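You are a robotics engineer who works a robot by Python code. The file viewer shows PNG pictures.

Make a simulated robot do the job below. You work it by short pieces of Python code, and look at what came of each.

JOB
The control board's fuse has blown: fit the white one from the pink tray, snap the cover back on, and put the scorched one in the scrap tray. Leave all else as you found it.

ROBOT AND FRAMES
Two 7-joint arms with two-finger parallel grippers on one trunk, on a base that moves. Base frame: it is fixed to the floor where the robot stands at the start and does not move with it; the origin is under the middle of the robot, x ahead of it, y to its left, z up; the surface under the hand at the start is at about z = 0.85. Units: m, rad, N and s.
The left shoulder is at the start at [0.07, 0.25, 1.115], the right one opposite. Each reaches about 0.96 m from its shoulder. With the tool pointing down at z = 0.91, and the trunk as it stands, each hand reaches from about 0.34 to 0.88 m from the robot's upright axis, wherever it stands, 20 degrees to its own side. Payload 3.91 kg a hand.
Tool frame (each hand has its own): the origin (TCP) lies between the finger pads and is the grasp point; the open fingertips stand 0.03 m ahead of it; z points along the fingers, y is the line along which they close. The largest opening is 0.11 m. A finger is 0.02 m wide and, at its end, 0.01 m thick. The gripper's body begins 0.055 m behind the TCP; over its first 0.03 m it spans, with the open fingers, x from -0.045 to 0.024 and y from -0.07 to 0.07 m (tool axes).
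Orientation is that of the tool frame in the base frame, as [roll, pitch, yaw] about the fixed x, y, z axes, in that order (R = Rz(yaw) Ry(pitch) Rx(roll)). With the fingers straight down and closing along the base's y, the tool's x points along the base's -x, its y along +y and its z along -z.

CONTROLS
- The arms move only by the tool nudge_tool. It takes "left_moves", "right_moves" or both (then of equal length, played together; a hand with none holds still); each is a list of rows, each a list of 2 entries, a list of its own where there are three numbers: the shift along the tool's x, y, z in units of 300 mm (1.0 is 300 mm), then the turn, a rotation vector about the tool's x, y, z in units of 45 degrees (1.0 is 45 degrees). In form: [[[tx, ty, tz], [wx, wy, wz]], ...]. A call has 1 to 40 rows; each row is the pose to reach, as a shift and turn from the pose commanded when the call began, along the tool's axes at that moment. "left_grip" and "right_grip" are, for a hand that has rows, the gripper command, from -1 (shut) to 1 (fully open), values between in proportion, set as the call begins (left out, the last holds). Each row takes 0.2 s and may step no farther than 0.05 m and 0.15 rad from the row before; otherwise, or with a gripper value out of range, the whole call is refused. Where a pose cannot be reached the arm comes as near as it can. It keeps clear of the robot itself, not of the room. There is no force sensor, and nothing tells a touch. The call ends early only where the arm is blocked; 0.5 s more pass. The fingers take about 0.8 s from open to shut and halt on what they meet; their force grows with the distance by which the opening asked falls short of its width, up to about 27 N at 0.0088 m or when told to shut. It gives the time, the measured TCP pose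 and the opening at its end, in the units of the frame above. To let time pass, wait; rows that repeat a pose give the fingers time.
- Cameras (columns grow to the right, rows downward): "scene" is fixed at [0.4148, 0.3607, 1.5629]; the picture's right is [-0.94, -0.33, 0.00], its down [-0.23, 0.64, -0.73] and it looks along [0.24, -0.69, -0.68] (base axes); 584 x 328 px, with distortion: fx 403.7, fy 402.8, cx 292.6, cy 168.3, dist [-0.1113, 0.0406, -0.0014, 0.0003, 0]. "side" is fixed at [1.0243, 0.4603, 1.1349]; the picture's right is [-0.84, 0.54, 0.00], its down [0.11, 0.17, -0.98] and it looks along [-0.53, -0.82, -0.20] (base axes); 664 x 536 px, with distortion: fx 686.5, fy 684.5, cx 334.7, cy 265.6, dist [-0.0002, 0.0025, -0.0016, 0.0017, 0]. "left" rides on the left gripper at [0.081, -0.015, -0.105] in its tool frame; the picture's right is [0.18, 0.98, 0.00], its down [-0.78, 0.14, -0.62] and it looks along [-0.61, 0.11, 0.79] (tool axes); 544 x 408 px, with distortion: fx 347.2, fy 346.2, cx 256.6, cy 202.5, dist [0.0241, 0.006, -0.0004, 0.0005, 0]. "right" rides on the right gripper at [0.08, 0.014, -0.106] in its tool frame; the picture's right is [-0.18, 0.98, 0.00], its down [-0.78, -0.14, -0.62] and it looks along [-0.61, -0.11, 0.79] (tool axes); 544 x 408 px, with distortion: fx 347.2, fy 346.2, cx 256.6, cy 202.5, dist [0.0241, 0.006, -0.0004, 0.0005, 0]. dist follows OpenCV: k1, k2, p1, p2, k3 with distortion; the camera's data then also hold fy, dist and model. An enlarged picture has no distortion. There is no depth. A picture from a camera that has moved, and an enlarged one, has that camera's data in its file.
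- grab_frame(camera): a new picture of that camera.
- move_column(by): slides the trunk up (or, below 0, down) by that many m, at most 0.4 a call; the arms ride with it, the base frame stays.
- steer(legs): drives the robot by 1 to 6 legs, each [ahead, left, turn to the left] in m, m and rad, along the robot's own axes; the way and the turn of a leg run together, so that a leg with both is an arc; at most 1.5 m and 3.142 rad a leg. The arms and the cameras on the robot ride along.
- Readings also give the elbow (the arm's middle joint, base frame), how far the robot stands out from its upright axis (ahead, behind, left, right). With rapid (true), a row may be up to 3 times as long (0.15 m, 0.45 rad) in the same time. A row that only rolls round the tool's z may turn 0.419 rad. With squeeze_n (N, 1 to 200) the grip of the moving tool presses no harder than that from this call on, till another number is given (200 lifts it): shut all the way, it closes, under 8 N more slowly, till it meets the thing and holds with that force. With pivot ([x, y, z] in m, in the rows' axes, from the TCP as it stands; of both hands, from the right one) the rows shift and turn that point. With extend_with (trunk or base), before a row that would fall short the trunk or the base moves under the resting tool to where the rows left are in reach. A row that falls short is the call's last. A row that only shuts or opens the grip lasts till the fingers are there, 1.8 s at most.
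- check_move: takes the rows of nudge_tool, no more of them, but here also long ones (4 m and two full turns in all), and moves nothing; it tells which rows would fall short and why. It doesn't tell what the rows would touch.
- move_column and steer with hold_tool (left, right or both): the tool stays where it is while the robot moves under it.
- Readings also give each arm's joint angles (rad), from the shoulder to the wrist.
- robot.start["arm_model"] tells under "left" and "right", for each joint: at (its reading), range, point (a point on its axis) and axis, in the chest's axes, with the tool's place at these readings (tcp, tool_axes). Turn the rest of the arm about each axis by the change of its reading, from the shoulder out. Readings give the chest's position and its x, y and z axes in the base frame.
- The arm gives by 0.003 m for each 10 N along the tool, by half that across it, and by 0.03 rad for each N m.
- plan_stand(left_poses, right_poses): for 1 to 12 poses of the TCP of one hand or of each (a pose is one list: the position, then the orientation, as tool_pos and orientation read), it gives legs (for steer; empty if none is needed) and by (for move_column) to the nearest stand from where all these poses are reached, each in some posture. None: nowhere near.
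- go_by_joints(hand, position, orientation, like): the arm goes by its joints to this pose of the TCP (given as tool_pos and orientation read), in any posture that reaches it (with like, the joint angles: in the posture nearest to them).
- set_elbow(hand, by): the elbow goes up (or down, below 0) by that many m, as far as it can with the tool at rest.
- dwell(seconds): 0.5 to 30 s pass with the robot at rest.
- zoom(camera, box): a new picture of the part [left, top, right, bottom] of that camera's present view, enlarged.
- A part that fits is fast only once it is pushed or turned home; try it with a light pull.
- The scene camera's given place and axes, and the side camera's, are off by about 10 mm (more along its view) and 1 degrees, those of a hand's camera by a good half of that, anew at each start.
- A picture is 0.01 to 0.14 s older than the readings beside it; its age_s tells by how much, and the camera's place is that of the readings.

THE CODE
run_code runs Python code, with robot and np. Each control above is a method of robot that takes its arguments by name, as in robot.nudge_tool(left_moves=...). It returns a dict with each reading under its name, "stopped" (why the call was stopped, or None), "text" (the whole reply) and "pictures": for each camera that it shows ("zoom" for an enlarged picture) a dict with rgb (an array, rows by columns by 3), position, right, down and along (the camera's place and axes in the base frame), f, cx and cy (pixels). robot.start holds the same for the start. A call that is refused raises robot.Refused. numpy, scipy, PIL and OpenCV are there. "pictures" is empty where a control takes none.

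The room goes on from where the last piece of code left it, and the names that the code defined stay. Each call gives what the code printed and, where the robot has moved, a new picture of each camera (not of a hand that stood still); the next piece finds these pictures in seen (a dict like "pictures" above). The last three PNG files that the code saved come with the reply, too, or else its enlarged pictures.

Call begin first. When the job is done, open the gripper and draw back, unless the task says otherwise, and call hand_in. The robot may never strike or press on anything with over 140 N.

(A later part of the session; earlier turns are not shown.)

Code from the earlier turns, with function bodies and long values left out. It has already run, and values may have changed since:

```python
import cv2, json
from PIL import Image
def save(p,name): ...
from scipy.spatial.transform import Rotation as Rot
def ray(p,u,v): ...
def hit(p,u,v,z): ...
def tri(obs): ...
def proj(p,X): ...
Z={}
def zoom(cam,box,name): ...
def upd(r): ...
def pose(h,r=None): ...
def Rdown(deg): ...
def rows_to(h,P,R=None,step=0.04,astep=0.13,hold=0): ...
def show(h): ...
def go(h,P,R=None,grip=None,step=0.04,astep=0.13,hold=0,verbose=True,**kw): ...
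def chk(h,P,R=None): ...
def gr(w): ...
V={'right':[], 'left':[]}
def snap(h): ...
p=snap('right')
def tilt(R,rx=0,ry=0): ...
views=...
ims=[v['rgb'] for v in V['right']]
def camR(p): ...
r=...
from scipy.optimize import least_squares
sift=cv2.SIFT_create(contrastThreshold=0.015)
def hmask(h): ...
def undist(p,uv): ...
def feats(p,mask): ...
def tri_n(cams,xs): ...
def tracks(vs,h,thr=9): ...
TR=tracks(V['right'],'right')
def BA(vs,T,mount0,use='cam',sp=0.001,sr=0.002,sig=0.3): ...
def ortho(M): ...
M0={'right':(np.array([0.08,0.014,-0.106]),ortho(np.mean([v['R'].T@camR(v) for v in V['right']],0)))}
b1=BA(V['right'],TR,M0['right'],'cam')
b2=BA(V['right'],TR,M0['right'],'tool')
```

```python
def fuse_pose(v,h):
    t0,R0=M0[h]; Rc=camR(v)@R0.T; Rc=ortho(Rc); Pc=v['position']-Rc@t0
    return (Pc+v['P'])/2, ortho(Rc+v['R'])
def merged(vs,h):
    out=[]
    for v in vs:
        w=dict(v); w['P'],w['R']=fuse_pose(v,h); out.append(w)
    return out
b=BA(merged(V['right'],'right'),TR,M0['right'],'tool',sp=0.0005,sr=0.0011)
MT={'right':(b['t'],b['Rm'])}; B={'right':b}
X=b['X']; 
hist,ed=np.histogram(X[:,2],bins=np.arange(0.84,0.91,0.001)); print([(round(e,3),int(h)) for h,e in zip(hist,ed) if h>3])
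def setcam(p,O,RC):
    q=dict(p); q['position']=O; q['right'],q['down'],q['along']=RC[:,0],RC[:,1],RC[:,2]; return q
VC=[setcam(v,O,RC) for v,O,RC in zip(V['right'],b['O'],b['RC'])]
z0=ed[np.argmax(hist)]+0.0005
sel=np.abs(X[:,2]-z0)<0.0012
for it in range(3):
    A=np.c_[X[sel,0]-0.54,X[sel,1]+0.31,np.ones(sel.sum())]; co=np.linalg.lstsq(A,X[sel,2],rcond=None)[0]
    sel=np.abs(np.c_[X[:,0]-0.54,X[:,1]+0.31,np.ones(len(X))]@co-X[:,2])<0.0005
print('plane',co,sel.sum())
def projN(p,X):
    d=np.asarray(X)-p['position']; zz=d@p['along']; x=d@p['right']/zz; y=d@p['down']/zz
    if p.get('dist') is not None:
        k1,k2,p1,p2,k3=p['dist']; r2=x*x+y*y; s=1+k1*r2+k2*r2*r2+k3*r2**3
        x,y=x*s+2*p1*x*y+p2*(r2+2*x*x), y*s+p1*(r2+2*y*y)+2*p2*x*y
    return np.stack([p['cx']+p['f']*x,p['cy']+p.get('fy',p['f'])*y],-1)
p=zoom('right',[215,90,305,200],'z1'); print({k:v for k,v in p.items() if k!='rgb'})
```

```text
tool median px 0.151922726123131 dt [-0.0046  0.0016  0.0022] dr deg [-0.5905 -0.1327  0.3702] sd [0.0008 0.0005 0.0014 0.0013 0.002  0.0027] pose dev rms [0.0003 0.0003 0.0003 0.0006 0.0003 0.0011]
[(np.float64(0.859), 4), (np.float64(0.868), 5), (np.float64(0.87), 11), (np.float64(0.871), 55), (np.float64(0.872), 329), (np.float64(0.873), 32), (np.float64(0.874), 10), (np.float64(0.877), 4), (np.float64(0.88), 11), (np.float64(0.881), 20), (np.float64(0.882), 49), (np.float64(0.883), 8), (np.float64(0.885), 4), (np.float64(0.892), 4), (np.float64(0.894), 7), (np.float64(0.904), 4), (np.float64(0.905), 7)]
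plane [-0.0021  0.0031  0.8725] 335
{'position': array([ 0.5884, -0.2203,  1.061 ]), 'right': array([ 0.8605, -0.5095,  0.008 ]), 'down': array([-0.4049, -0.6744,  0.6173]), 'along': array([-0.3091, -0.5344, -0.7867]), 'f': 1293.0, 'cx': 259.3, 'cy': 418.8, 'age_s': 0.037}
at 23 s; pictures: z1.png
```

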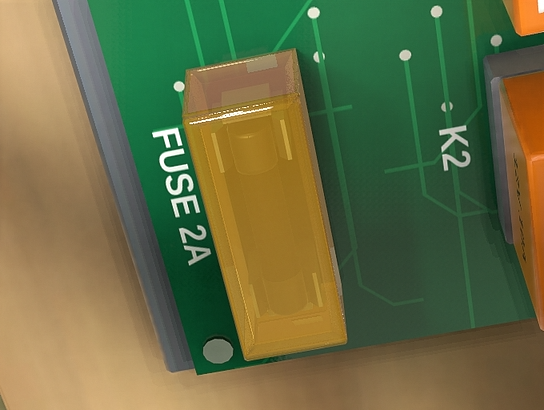

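```python
def build_map(vs,h,T,b):
    D=[];Xs=[]
    err={}
    for k,e in zip(b['pi'],b['e']): err[k]=max(err.get(k,0),e)
    out=[]
    for i,v in enumerate(vs):
        uv,d,xn=feats(v,hmask(h)); dd=[];xx=[]
        for k,t in enumerate(T):
            if err[k]>0.7: continue
            for j,x in t:
                if j==i:
                    for m in np.where(np.linalg.norm(xn-x,axis=1)*347<0.15)[0]: dd.append(d[m]);xx.append(b['X'][k])
        if len(dd)>5: out.append((np.array(dd),np.array(xx)))
    return out
MAP=build_map(V['right'],'right',TR,b)
def locate(p,h,maps=None,verbose=True,mask=None):
    maps=maps or MAP
    uv,d,xn=feats(p,np.full(p['rgb'].shape[:2],255,np.uint8) if mask is None else mask); bf=cv2.BFMatcher(); S={}
    for dd,xx in maps:
        for m,n in bf.knnMatch(dd,d,k=2):
            if m.distance<0.75*n.distance: S[(tuple(np.round(xn[m.trainIdx],5)),tuple(xx[m.queryIdx]))]=1
    x=np.array([k[0] for k in S]);X=np.array([k[1] for k in S])
    c=(X-p['position'])@camR(p); ok=np.linalg.norm(c[:,:2]/c[:,2:]-x,axis=1)<0.09
    x,X=x[ok],X[ok]
    if len(x)<8: print('too few',len(x)); return None
    c0=X.mean(0)
    okk,rv,tv,inl=cv2.solvePnPRansac(X-c0,x,np.eye(3),None,reprojectionError=1.0/347,iterationsCount=500,flags=cv2.SOLVEPNP_AP3P)
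    inl=inl.ravel(); x,X=x[inl],X[inl]
    t,Rm=MT[h]; Pm,Rmm=fuse_pose(p,h)
    def cam(z): 
        R=Rmm@Rot.from_rotvec(z[3:]).as_matrix(); P=Pm+z[:3]; return P,R,P+R@t,R@Rm
    def res(z):
        P,R,O,RC=cam(z); c=(X-O)@RC; e=(c[:,:2]/c[:,2:]-x)*347/0.3
        return np.concatenate([e.ravel(),z[:3]/0.002,z[3:]/0.002])
    s=least_squares(res,np.zeros(6),x_scale=1e-3); s=least_squares(res,s.x,loss='soft_l1',x_scale=1e-3)
    P,R,O,RC=cam(s.x); q=setcam(p,O,RC); q['Pv']=P;q['Rv']=R
    if verbose: print('loc n',len(x),'rms px %.2f'%(0.3*np.sqrt((s.fun[:-6]**2).mean())),'tool',P,'xdir %.2f'%np.degrees(np.arctan2(R[1,0],R[0,0])),'z',R[:,2],'dev',s.x)
    return q
def zc(q,box,name,h='right'):
    p=zoom(h,box,name); p=setcam(p,q['position'],camR(q)); Z[name]=p; return p
q=locate(snap('right'),'right'); 
Z['z1']=z1=setcam(Z['z1'],q['position'],camR(q))
ZB=0.8725
b0=hit(z1,186,68,ZB); b1_=hit(z1,297,49,ZB); print(b0,b1_,np.linalg.norm(b0-b1_))
for zz in [0.888,0.890,0.892]:
    print(zz,[hit(z1,*c,zz) for c in [(187,120),(303,98),(346,343),(246,359)]])
def orthoimg(p,c,ang,z,half=(0.04,0.04),s=10000):
    u=np.array([np.cos(np.radians(ang)),np.sin(np.radians(ang)),0]); v=np.array([u[1],-u[0],0])
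    a=np.arange(-half[0],half[0],1/s); bb=np.arange(-half[1],half[1],1/s)
    G=np.array([c[0],c[1],z])+a[None,:,None]*v-bb[:,None,None]*u
    m=projN(p,G).astype(np.float32); return cv2.remap(p['rgb'],m[...,0],m[...,1],cv2.INTER_CUBIC)
Image.fromarray(np.hstack([orthoimg(VC[0],[0.56,-0.30],70,ZB,(0.06,0.06),6000),orthoimg(VC[3],[0.56,-0.30],70,ZB,(0.06,0.06),6000)])).save('o.png')
```

```text
loc n 210 rms px 0.19 tool [ 0.5489 -0.2905  0.9552] xdir 69.74 z [ 0.0054 -0.0072 -1.    ] dev [ 0.0004  0.0002 -0.0003 -0.0004 -0.0005 -0.0007]
[ 0.5397 -0.2893  0.8725] [ 0.5556 -0.2954  0.8725] 0.01701831607474655
0.888 [array([ 0.5397, -0.2905,  0.888 ]), array([ 0.5555, -0.2962,  0.888 ]), array([ 0.5405, -0.3366,  0.888 ]), array([ 0.525 , -0.3309,  0.888 ])]
0.89 [array([ 0.5403, -0.2897,  0.89  ]), array([ 0.5559, -0.2953,  0.89  ]), array([ 0.541 , -0.3352,  0.89  ]), array([ 0.5257, -0.3296,  0.89  ])]
0.892 [array([ 0.5409, -0.2889,  0.892 ]), array([ 0.5563, -0.2945,  0.892 ]), array([ 0.5416, -0.3339,  0.892 ]), array([ 0.5265, -0.3284,  0.892 ])]
at 23 s; pictures: o.png
```

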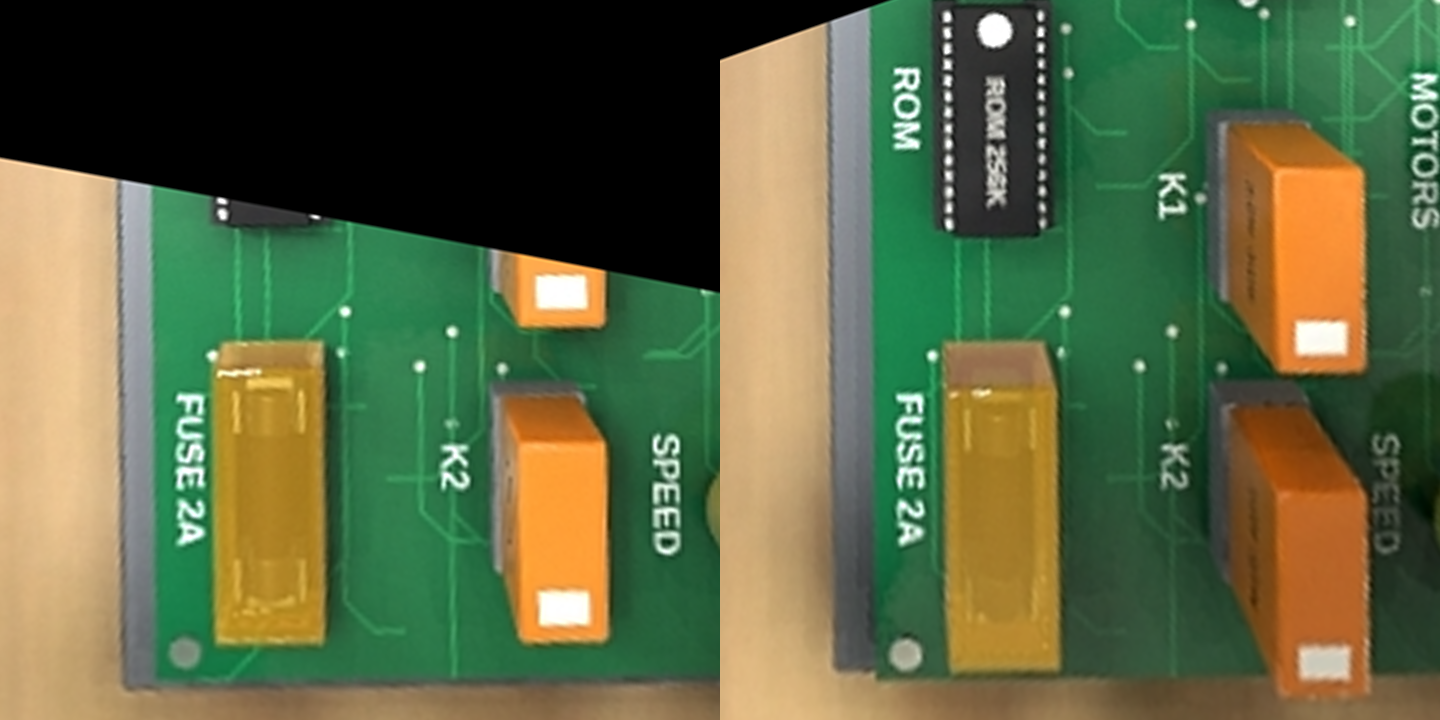

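```python
r=go('left',[0.50,0.30,1.09])
def setgrip(h,w=None,g=None,n=1,**kw):
    g=gr(w) if g is None else g
    r=upd(robot.nudge_tool(**{h+'_moves':[[[0,0,0],[0,0,0]]]*n,h+'_grip':float(g)},**kw)); show(h); return r
def toolcam(p,h='right'):
    t,Rm=MT[h]; return setcam(p,t,Rm)
def draw(p,segs,name,col=(255,0,0)):
    im=np.ascontiguousarray(p['rgb']).copy()
    for s in segs:
        uv=projN(p,np.array(s,float)); cv2.polylines(im,[np.round(uv*16).astype(np.int32)],False,col,1,cv2.LINE_AA,4)
    if name: Image.fromarray(im).save(name+'.png')
    return im
def fingers(g):
    return [[[0.01,s*g/2,-0.01],[0.01,s*g/2,0.03],[-0.01,s*g/2,0.03],[-0.01,s*g/2,-0.01]] for s in (1,-1)]+[[[0.01,s*g/2,0.03],[0.01,s*(g/2+0.01),0.03],[0.01,s*(g/2+0.01),0.0]] for s in (1,-1)]
r=setgrip('right',0.03)
p=toolcam(zoom('right',[190,95,340,235],'f1')); Z['f1']=p; draw(p,fingers(r['right_finger_gap']),'f1')
r=setgrip('right',0.008)
p=toolcam(zoom('right',[210,105,310,195],'f2')); Z['f2']=p; draw(p,fingers(r['right_finger_gap']),'f2')
zoom('side',[290,215,370,300],'f3');
```

```text
left pos [0.4986 0.302  1.0905] x-dir -179.79 z [-0.002   0.0016 -1.    ] gap 0.1098 q [1.752, 1.042, -1.368, 1.984, 1.805, -1.859, 0.988] stopped None
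right pos [ 0.5495 -0.2893  0.9564] x-dir 69.61 z [ 0.0035 -0.0066 -1.    ] gap 0.0295 q [1.525, 0.984, -1.466, 1.915, -1.58, 1.644, -0.288] stopped None
right pos [ 0.5496 -0.2895  0.9565] x-dir 69.61 z [ 0.0016 -0.0059 -1.    ] gap 0.0076 q [1.525, 0.984, -1.466, 1.915, -1.58, 1.646, -0.288] stopped None
at 28 s; pictures: scene, right, left, side, f1.png, f2.png, f3.png
```

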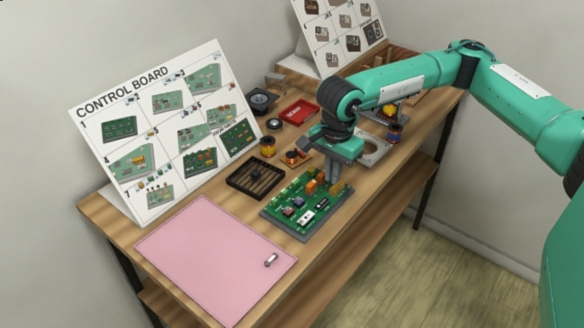

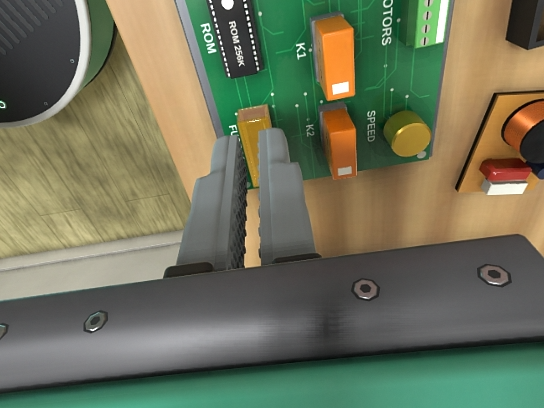

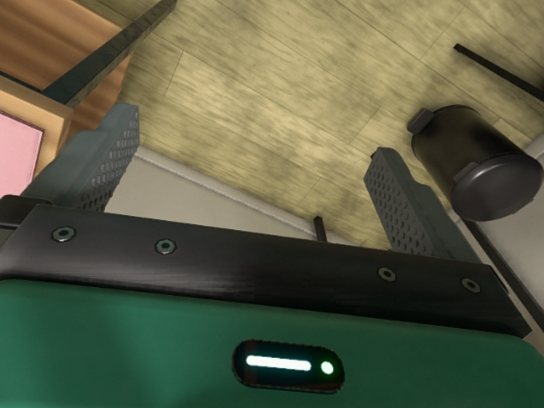

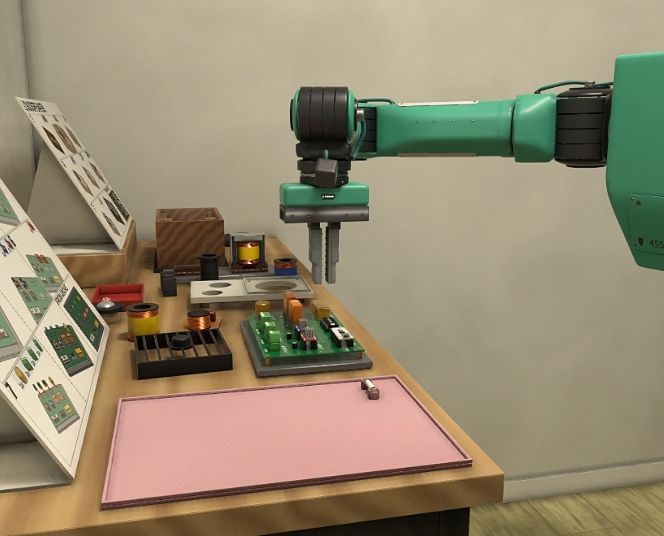

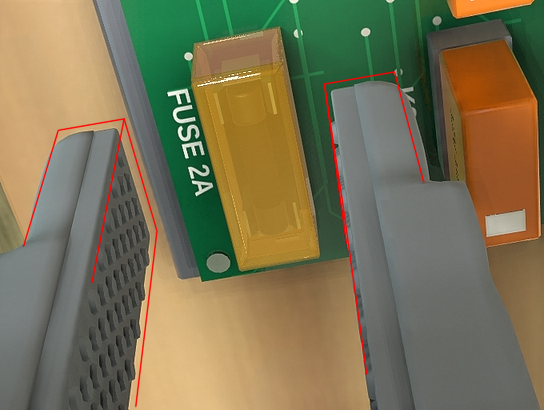

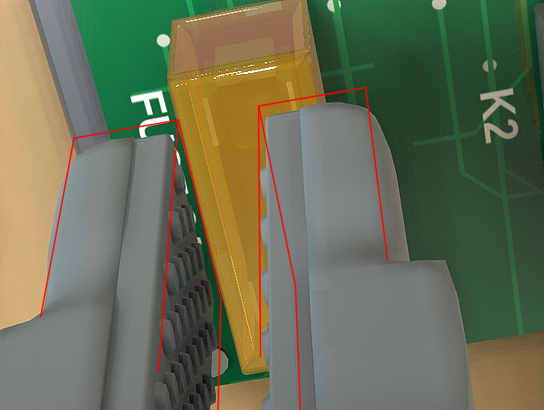

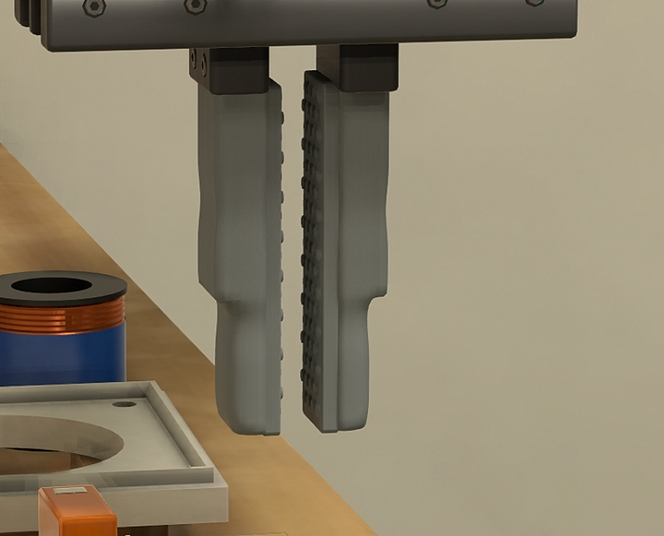

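```python
zoom('scene',[85,135,175,195],'i1'); zoom('scene',[135,45,265,160],'i2'); zoom('scene',[120,180,310,328],'i3');
```

```text
at 28 s; pictures: i1.png, i2.png, i3.png
```

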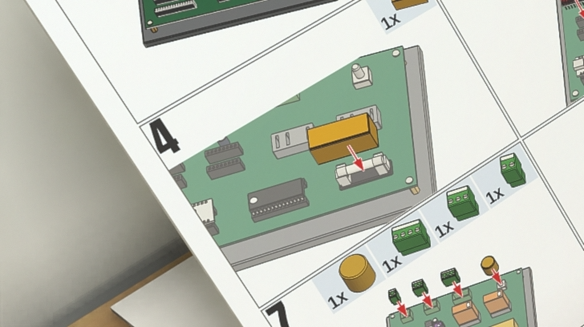

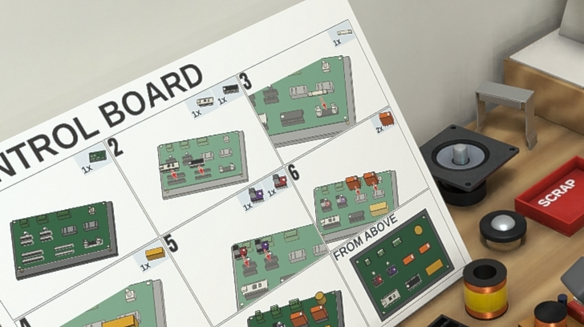

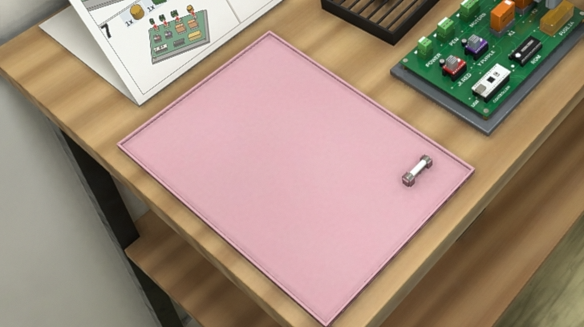

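```python
q=locate(snap('right'),'right',mask=None)
BEL={'right':(q['Pv'],q['Rv'])}
def rows_to(h,P,R=None,step=0.04,astep=0.13,hold=0):
    p0,R0=BEL.get(h) or pose(h)
    if R is None: R=R0
    t=R0.T@(np.array(P)-p0); w=Rot.from_matrix(R0.T@R).as_rotvec()
    n=int(max(1,np.ceil(np.linalg.norm(t)/step),np.ceil(np.linalg.norm(w)/astep)))
    rows=[[list(map(float,t*(i/n)/0.3)),list(map(float,w*(i/n)/(np.pi/4)))] for i in range(1,n+1)]
    return rows+[rows[-1]]*hold
def go(h,P,R=None,grip=None,step=0.04,astep=0.13,hold=0,verbose=True,**kw):
    if R is None: R=(BEL.get(h) or pose(h))[1]
    a={h+'_moves':rows_to(h,P,R,step,astep,hold)}
    if grip is not None: a[h+'_grip']=float(grip)
    r=upd(robot.nudge_tool(**a,**kw))
    BEL[h]=(np.array(P,float),R) if not r['stopped'] else pose(h)
    if verbose or r['stopped']: show(h)
    return r
go('right',[0.56,-0.27,0.99],Rdown(70),grip=1)
views=[([0.60,-0.22,0.99],Rdown(70)),([0.62,-0.17,0.98],Rdown(80)),([0.63,-0.13,0.99],Rdown(70)),([0.62,-0.09,0.98],Rdown(100)),([0.65,-0.09,0.98],Rdown(45)),([0.63,-0.065,0.95],Rdown(70))]
for P,R in views:
    r=go('right',P,R,hold=1)
    if r['stopped']: break
    V['right'].append(snap('right'))
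ims=[v['rgb'] for v in V['right'][11:]]
Image.fromarray(np.vstack([np.hstack(ims[i:i+3]) for i in range(0,len(ims),3)])).save('m.png')
TR=tracks(V['right'],'right'); print(len(TR))
```

```text
loc n 180 rms px 0.23 tool [ 0.5489 -0.2898  0.9554] xdir 69.75 z [ 0.0021 -0.0063 -1.    ] dev [-0.0006 -0.0001 -0.0008 -0.0006  0.0004 -0.0014]
right pos [ 0.5588 -0.2704  0.9902] x-dir 70.19 z [-0.0024  0.0009 -1.    ] gap 0.1097 q [1.571, 0.923, -1.433, 1.873, -1.531, 1.7, -0.272] stopped None
right pos [ 0.6006 -0.2201  0.9895] x-dir 70.07 z [ 0.0005  0.003  -1.    ] gap 0.1097 q [1.573, 0.764, -1.436, 1.733, -1.55, 1.7, -0.253] stopped None
right pos [ 0.6219 -0.1693  0.9821] x-dir 80.04 z [ 0.0056  0.0051 -1.    ] gap 0.1097 q [1.56, 0.637, -1.443, 1.648, -1.574, 1.682, -0.387] stopped None
right pos [ 0.6284 -0.1304  0.9901] x-dir 70.02 z [-0.0001  0.0043 -1.    ] gap 0.1097 q [1.574, 0.539, -1.44, 1.585, -1.569, 1.698, -0.176] stopped None
right pos [ 0.6192 -0.0896  0.9792] x-dir 100.04 z [ 0.0035  0.0006 -1.    ] gap 0.1097 q [1.562, 0.468, -1.447, 1.59, -1.583, 1.686, -0.627] stopped None
right pos [ 0.6495 -0.0895  0.9807] x-dir 44.86 z [-0.0025  0.0025 -1.    ] gap 0.1097 q [1.564, 0.428, -1.454, 1.468, -1.588, 1.679, 0.255] stopped None
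right pos [ 0.629  -0.0639  0.9512] x-dir 70.24 z [-0.0006  0.0002 -1.    ] gap 0.1097 q [1.527, 0.403, -1.478, 1.524, -1.618, 1.641, -0.108] stopped None
689
at 37 s; pictures: scene, right, side, m.png
```

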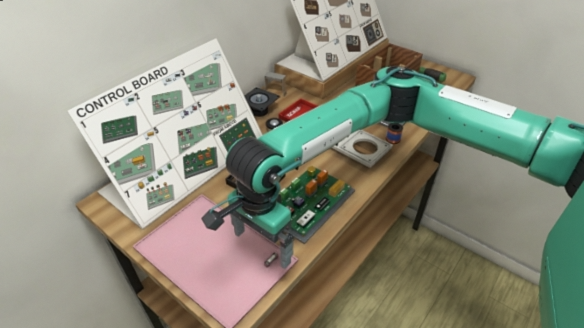

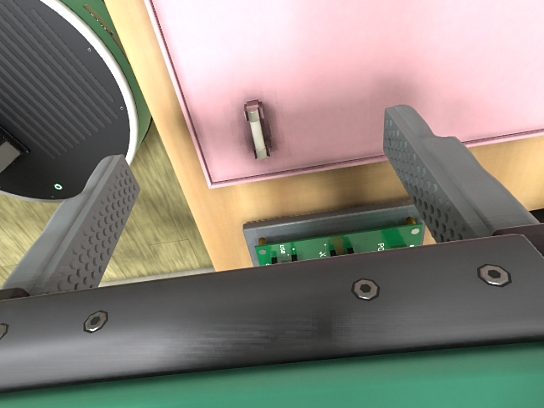

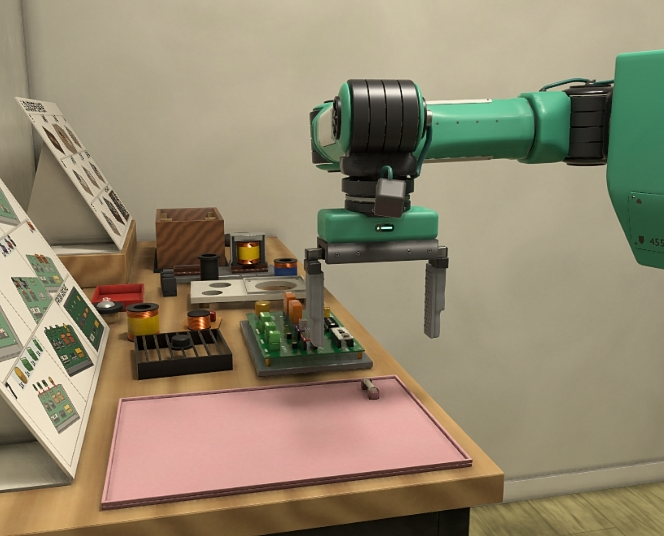

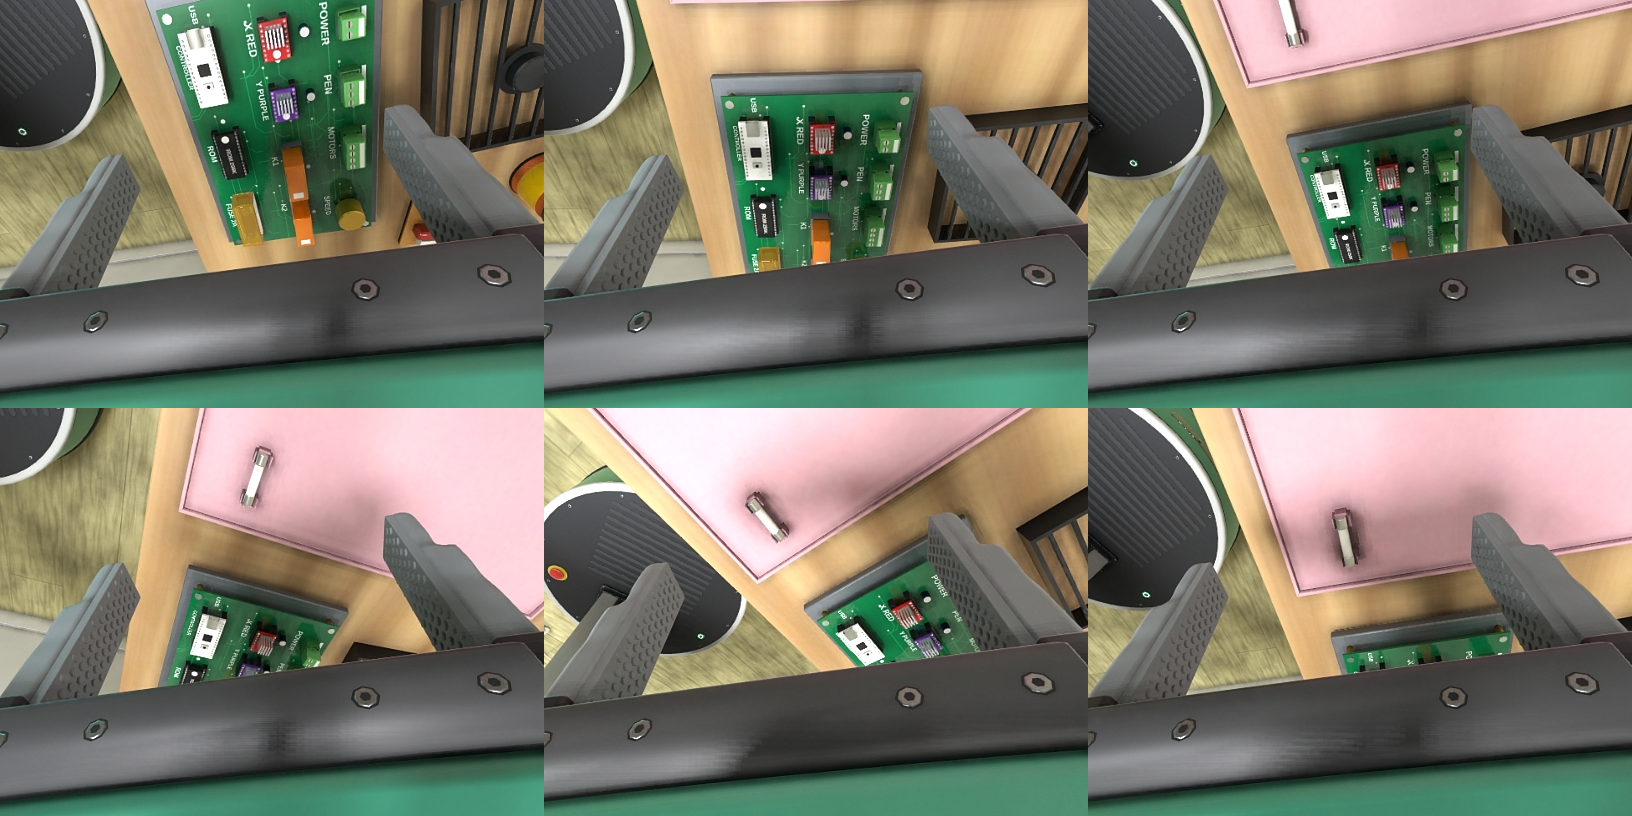

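```python
def zat(X,half,name,h='right',q=None):
    q=q or approx(snap(h),h); uv=projN(q,np.array(X,float))
    return zc(q,[uv[0]-half*4/3,uv[1]-half,uv[0]+half*4/3,uv[1]+half],name,h)
def approx(p,h='right'):
    P,R=fuse_pose(p,h); t,Rm=MT[h]; q=setcam(p,P+R@t,R@Rm); q['Pv']=P;q['Rv']=R; return q
FW=np.array([0.621,-0.078,0.862])
zat(FW,40,'w1')
go('right',[0.61,-0.08,0.95],Rdown(140),hold=1); V['right'].append(snap('right')); zat(FW,40,'w2')
go('right',[0.64,-0.085,0.95],Rdown(10),hold=1); V['right'].append(snap('right')); zat(FW,40,'w3')
TR=tracks(V['right'],'right')
b=BA(merged(V['right'],'right'),TR,M0['right'],'tool',sp=0.0005,sr=0.0011)
print(np.bincount(b['ci']))
```

```text
right pos [ 0.6107 -0.0795  0.9512] x-dir 140.26 z [ 0.0015  0.0034 -1.    ] gap 0.1097 q [1.529, 0.461, -1.485, 1.614, -1.609, 1.635, -1.299] stopped None
right pos [ 0.6392 -0.0847  0.9506] x-dir 9.97 z [ 0.0001 -0.0006 -1.    ] gap 0.1097 q [1.52, 0.431, -1.464, 1.506, -1.627, 1.651, 0.897] stopped None
tool median px 0.1536085500693511 dt [-0.0046  0.0015  0.0025] dr deg [-0.6529 -0.1436  0.3796] sd [0.0003 0.0003 0.0012 0.0011 0.0012 0.0013] pose dev rms [0.0003 0.0003 0.0002 0.0005 0.0004 0.0009]
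[109 373 341 281 171 342 364 216 285 275 245 135  91  65  31  28   0   8
   4]
at 43 s; pictures: scene, right, side, w1.png, w2.png, w3.png
```

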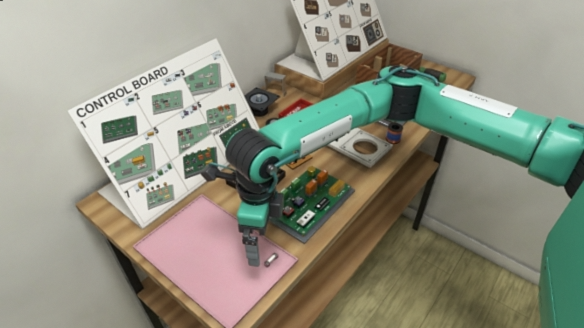

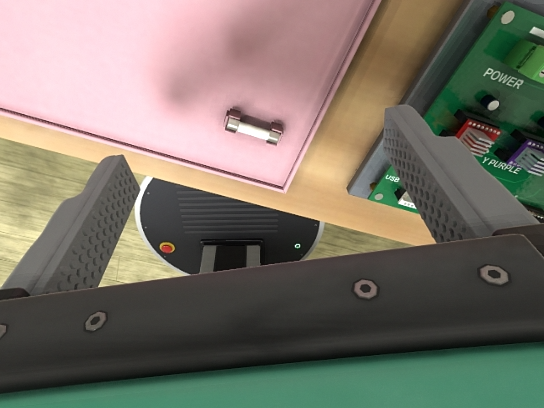

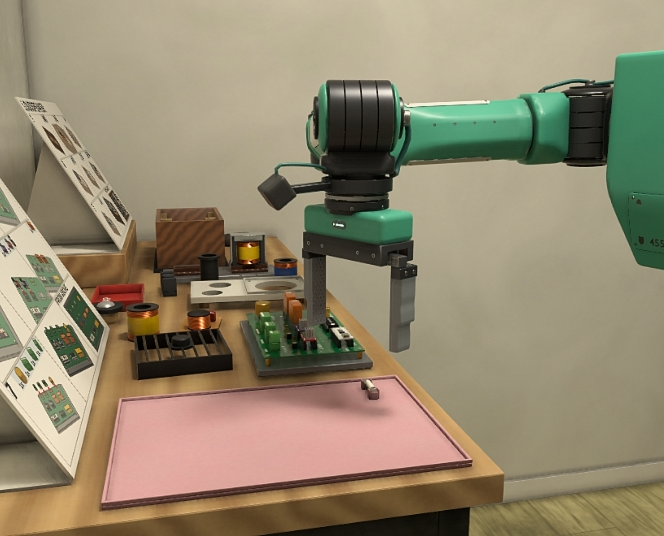

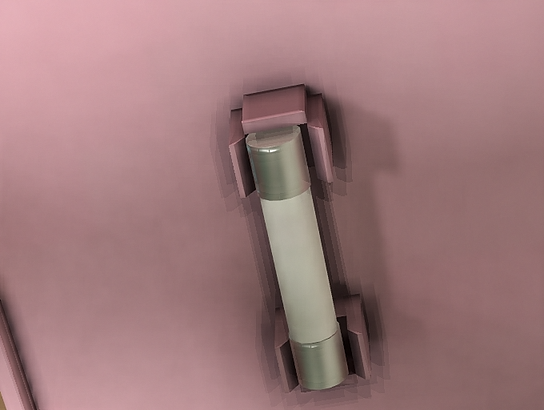

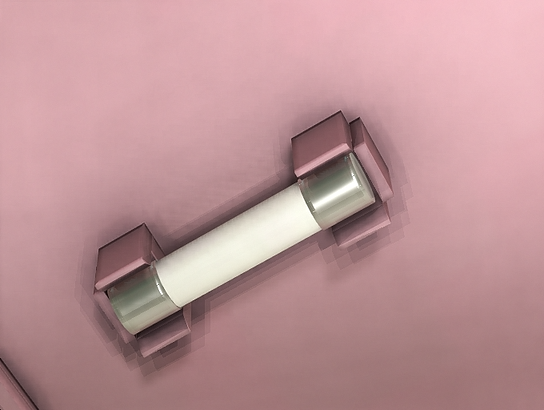

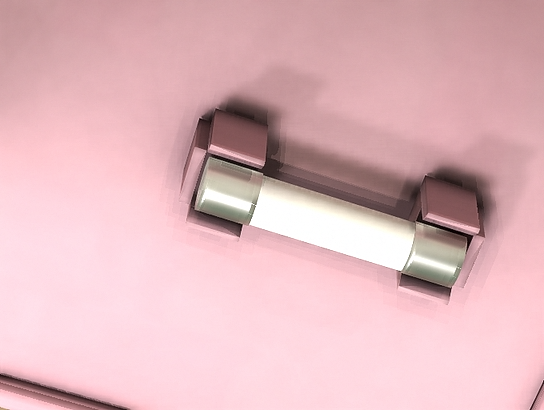

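```python
MT['right']=(b['t'],b['Rm']); MAP=build_map(V['right'],'right',TR,b)
VC=[setcam(v,O,RC) for v,O,RC in zip(V['right'],b['O'],b['RC'])]
for n,i in [('w1',16),('w2',17),('w3',18)]: Z[n]=setcam(Z[n],b['O'][i],b['RC'][i])
A,e=tri([(Z['w1'],284,192.5),(Z['w2'],310,205),(Z['w3'],256.5,198.5)]); print(A,e)
Bq,e=tri([(Z['w1'],314.5,337.5),(Z['w2'],168,285),(Z['w3'],409,246.5)]); print(Bq,e)
FW=(A+Bq)/2; print('centre',FW,'len',np.linalg.norm(A-Bq),'dir',np.degrees(np.arctan2(*(A-Bq)[1::-1])))
print('dia',np.linalg.norm(hit(Z['w3'],263,173,FW[2])-hit(Z['w3'],250,224,FW[2])),'len',np.linalg.norm(hit(Z['w3'],200,180,FW[2])-hit(Z['w3'],465,262,FW[2])))
# floor: bottom outer corner of +u cradle side wall (on -v side): w1 (230,109), w2 (341,110)
print(tri([(Z['w1'],231,110),(Z['w2'],341,110)]))
print(tri([(Z['w1'],322,94),(Z['w3'],216,109)]))
print(tri([(Z['w1'],243,95),(Z['w2'],359,117)]))
print(tri([(Z['w1'],304,85),(Z['w3'],199,118)]))
X=b['X']; sel=np.abs(X[:,2]-0.8725)<0.0012
for it in range(3):
    A_=np.c_[X[sel,0]-0.54,X[sel,1]+0.31,np.ones(sel.sum())]; co=np.linalg.lstsq(A_,X[sel,2],rcond=None)[0]
    sel=np.abs(np.c_[X[:,0]-0.54,X[:,1]+0.31,np.ones(len(X))]@co-X[:,2])<0.0005
print('plane',co,sel.sum()); ZB=co[2]
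z1=Z['z1']=setcam(Z['z1'],b['O'][10],b['RC'][10])
print(hit(z1,186,68,ZB),hit(z1,297,49,ZB))
for zz in [0.017,0.018]:
    cs=np.array([hit(z1,*c,ZB+zz) for c in [(187,120),(303,98),(346,343),(246,359)]]); print(cs,cs.mean(0),np.degrees(np.arctan2(*(cs[0]+cs[1]-cs[2]-cs[3])[1::-1])))
```

```text
[ 0.6232 -0.0755  0.8646] [0.0005599551502258471, 0.0005961304191198058, 5.1573903567266766e-05]
[ 0.6169 -0.0933  0.865 ] [0.0006805702479776916, 0.0007359127952433097, 6.065393235896368e-05]
centre [ 0.62   -0.0844  0.8648] len 0.018936191609149847 dir 70.47358683595377
dia 0.006703553795186558 len 0.03293848685204713
(array([ 0.6211, -0.0671,  0.8561]), [0.0004477479071916362, 0.0004477479071916103])
(array([ 0.6313, -0.0708,  0.8575]), [0.00018578189031319054, 0.00018578189031300012])
(array([ 0.6232, -0.0663,  0.856 ]), [0.00038867552296477, 0.0003886755229647236])
(array([ 0.6302, -0.0688,  0.8576]), [9.856563589961331e-05, 9.856563589974591e-05])
plane [-0.0021  0.0022  0.8729] 371
[ 0.5396 -0.2892  0.8729] [ 0.5555 -0.2953  0.8729]
[[ 0.5401 -0.2898  0.8899]
 [ 0.5557 -0.2954  0.8899]
 [ 0.5408 -0.3353  0.8899]
 [ 0.5255 -0.3297  0.8899]] [ 0.5405 -0.3126  0.8899] 69.7669460370641
[[ 0.5404 -0.2894  0.8909]
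 [ 0.5559 -0.295   0.8909]
 [ 0.5411 -0.3347  0.8909]
 [ 0.5259 -0.3291  0.8909]] [ 0.5408 -0.312   0.8909] 69.76694603706409
at 43 s; pictures: none, as the robot has not moved
```

```python
p=zoom('side',[355,300,445,405],'g1'); print(p['f'])
P,R=approx(snap('right'))['Pv'],approx(snap('right'))['Rv']
print(P, (P+R@np.array([0,-0.055,0.03])-p['position'])@p['along'],(P+R@np.array([0,0.055,0.03])-p['position'])@p['along'])
p=zoom('side',[378,325,422,360],'g2'); print(p['f'])
u=np.array([np.cos(np.radians(70)),np.sin(np.radians(70)),0]); v=np.array([u[1],-u[0],0])
for nm,pts in [('w3',[(262,167),(423,218),(209,151),(478,236),(240,238),(398,288)]),('w2',[(297,177),(153,258),(351,148),(98,290)])]:
    for pt in pts:
        X=hit(Z[nm],*pt,FW[2]+0.0015)-FW; print(nm,pt,np.array([X@u,X@v])*1000)
```

```text
3492.3
[ 0.6394 -0.0852  0.951 ] 0.6572929835054936 0.7361210982698079
10372.4
w3 (262, 167) [10.1802  4.6574]
w3 (423, 218) [-9.5002  4.7186]
w3 (209, 151) [16.4633  4.5457]
w3 (478, 236) [-16.4335   4.6704]
w3 (240, 238) [ 9.925  -4.7575]
w3 (398, 288) [-9.9289 -4.8801]
w2 (297, 177) [10.5675 -4.7004]
w2 (153, 258) [-8.1892 -4.6089]
w2 (351, 148) [17.2493 -4.5959]
w2 (98, 290) [-15.7272  -4.4605]
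at 43 s; pictures: g1.png, g2.png
```

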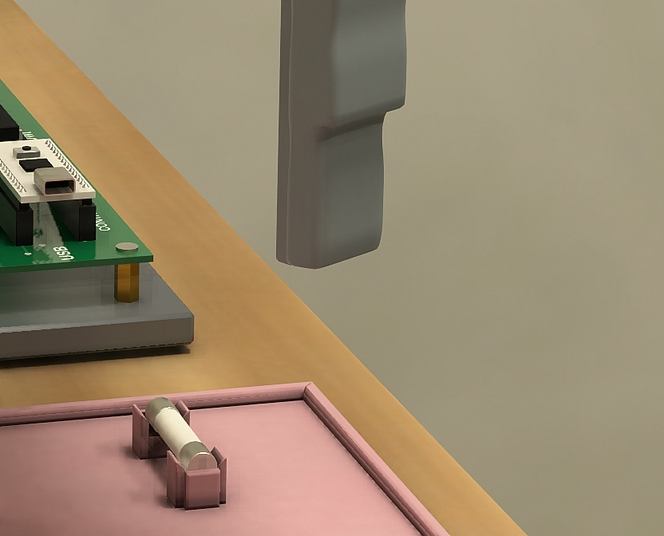

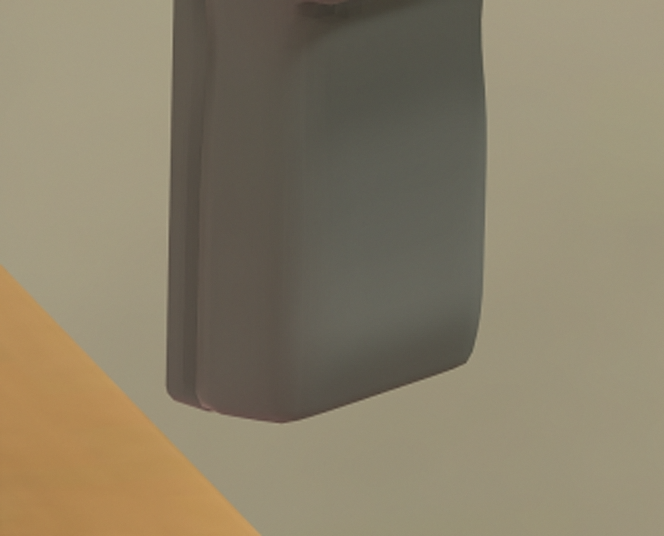

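```python
ANG=69.85
u=np.array([np.cos(np.radians(ANG)),np.sin(np.radians(ANG)),0]); v=np.array([u[1],-u[0],0]); ez=np.array([0,0,1.])
C0=np.array([0.5405,-0.3126,ZB])
def uvz(X,o=None): d=np.array(X)-(C0 if o is None else o); return np.array([d@u,d@v,d[2]])*1000
def loc(setb=True,verbose=True):
    p=snap('right'); q=locate(p,'right',verbose=False)
    if q is None: q=approx(p)
    if setb: BEL['right']=(q['Pv'],q['Rv'])
    R=q['Rv']
    if verbose: print('tool uvz',uvz(q['Pv']),'ydir %.2f'%(np.degrees(np.arctan2(R[1,1],R[0,1]))+90),'z-axis u,v (deg)',np.degrees(np.arcsin([R[:,2]@u,R[:,2]@v])))
    return q
go('right',[0.63,-0.10,0.98],Rdown(ANG))
go('right',C0+ez*0.10,Rdown(ANG),grip=gr(0.032))
go('right',C0+ez*0.06,Rdown(ANG),hold=1)
q=loc()
go('right',C0+ez*0.055,Rdown(ANG),hold=1)
q=loc()
zc(q,[190,85,340,225],'c1');
```

```text
right pos [ 0.6294 -0.0995  0.9806] x-dir 70.02 z [-0.002  0.005 -1.   ] gap 0.1097 q [1.557, 0.478, -1.443, 1.559, -1.583, 1.684, -0.141] stopped None
right pos [ 0.5411 -0.3126  0.9726] x-dir 69.96 z [ 0.0042  0.007  -1.    ] gap 0.0315 q [1.534, 1.049, -1.422, 1.934, -1.548, 1.676, -0.337] stopped None
right pos [ 0.5414 -0.3124  0.932 ] x-dir 69.84 z [ 0.0036  0.0051 -1.    ] gap 0.0315 q [1.468, 1.049, -1.447, 1.936, -1.607, 1.611, -0.337] stopped None
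tool uvz [-0.3808 -0.4947 59.2164] ydir 69.93 z-axis u,v (deg) [0.3312 0.1279]
right pos [ 0.5412 -0.3128  0.9291] x-dir 69.84 z [-0.0026 -0.0054 -1.    ] gap 0.0315 q [1.464, 1.042, -1.454, 1.93, -1.614, 1.616, -0.335] stopped None
tool uvz [-0.0818  0.6324 55.366 ] ydir 69.91 z-axis u,v (deg) [-0.3641 -0.0831]
at 49 s; pictures: scene, right, side, c1.png
```

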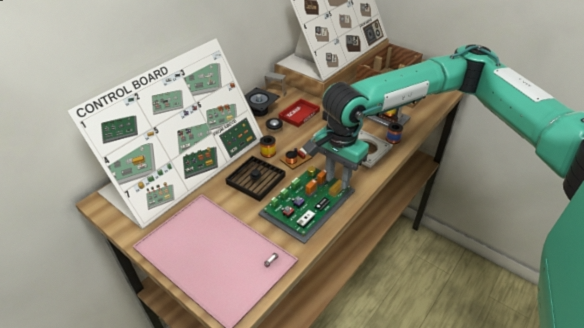

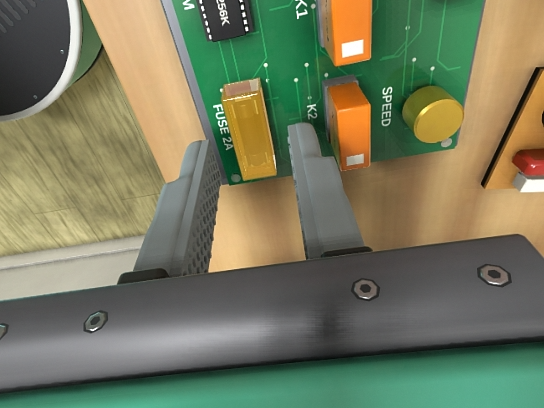

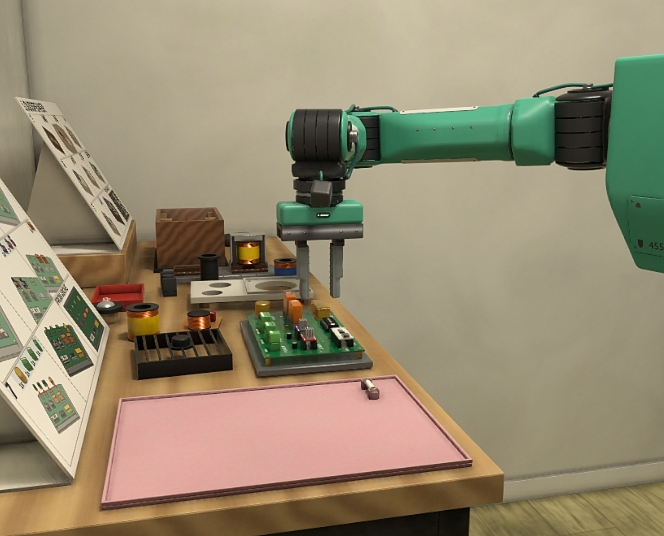

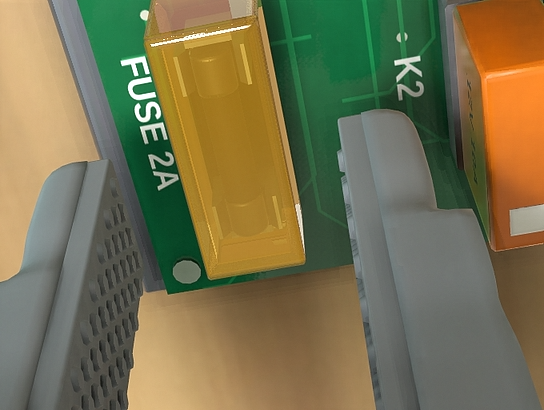

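```python
def loc(gain=0.5,verbose=True):
    p=snap('right'); q=locate(p,'right',verbose=False)
    if q is None: q=approx(p)
    P0,R0=BEL['right']
    BEL['right']=(P0+gain*(q['Pv']-P0), R0@Rot.from_rotvec(gain*Rot.from_matrix(R0.T@q['Rv']).as_rotvec()).as_matrix())
    R=q['Rv']
    if verbose: print('tool uvz',uvz(q['Pv']),'ydir %.2f'%(np.degrees(np.arctan2(R[1,1],R[0,1]))+90),'z-axis u,v (deg)',np.degrees(np.arcsin([R[:,2]@u,R[:,2]@v])))
    return q
P0,R0=BEL['right']; BEL['right']=((P0+C0+ez*0.055)/2, ortho(R0+Rdown(ANG)))
go('right',C0+ez*0.036,Rdown(ANG),step=0.007,hold=1)
q=loc()
zc(q,[190,85,340,225],'c2'); zoom('side',[290,280,360,335],'c3');
```

```text
right pos [ 0.5402 -0.3124  0.9083] x-dir 69.84 z [-0.0026 -0.0054 -1.    ] gap 0.0315 q [1.433, 1.038, -1.466, 1.929, -1.644, 1.585, -0.335] stopped None
tool uvz [ 0.3841 -0.0868 35.6771] ydir 69.90 z-axis u,v (deg) [-0.3194 -0.132 ]
at 50 s; pictures: scene, right, side, c2.png, c3.png
```

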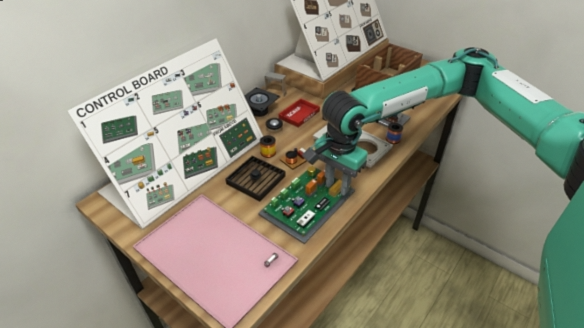

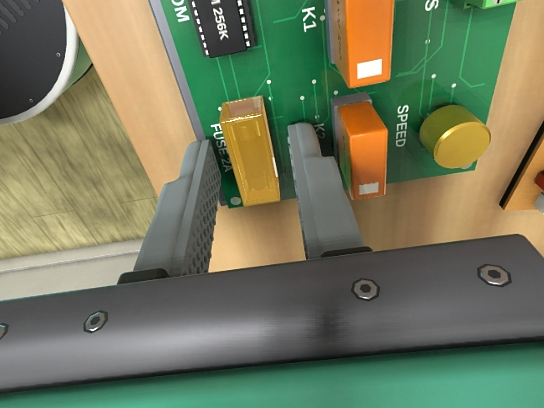

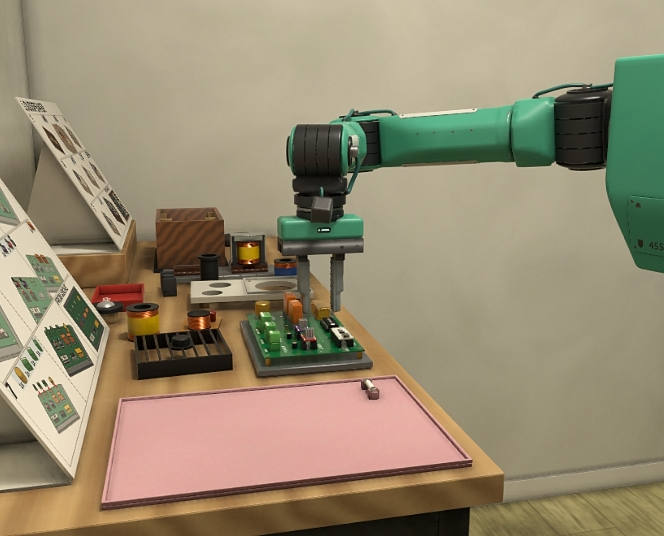

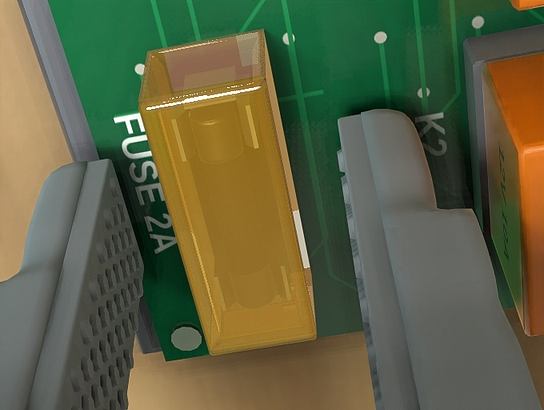

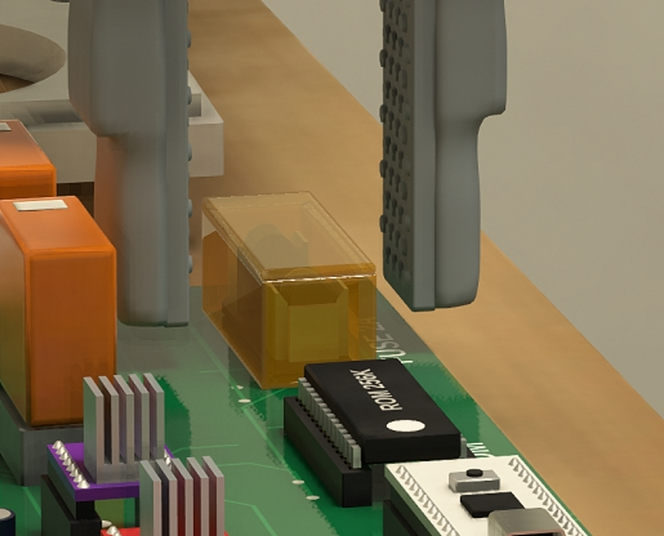

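```python
zoom('side',[235,290,385,385],'ref_board_side'); zoom('scene',[245,155,370,250],'ref_board_scene')
setgrip('right',g=-1,squeeze_n=20); robot.dwell(seconds=0.5)
qc=loc(gain=0); COVPOSE=(qc['Pv'].copy(),qc['Rv'].copy()); BELC=BEL['right']
zc(qc,[190,85,340,225],'cov_ref'); zoom('side',[290,280,360,335],'cov_ref_side')
go('right',C0+ez*0.042,Rdown(ANG),step=0.002,hold=1)
q=loc(gain=0); zoom('side',[290,280,360,335],'c3');
```

```text
right pos [ 0.5402 -0.3128  0.9087] x-dir 69.96 z [-0.003   0.0022 -1.    ] gap 0.0164 q [1.429, 1.044, -1.463, 1.929, -1.641, 1.58, -0.342] stopped None
tool uvz [ 0.1227 -0.0785 35.7617] ydir 70.00 z-axis u,v (deg) [-0.0017 -0.0454]
right pos [ 0.5418 -0.3137  0.9156] x-dir 69.96 z [-0.003   0.0022 -1.    ] gap 0.0164 q [1.438, 1.045, -1.457, 1.929, -1.632, 1.59, -0.344] stopped None
tool uvz [-0.8428  0.9552 42.3298] ydir 69.98 z-axis u,v (deg) [ 0.0814 -0.4543]
at 52 s; pictures: scene, right, side, cov_ref.png, cov_ref_side.png, c3.png
```

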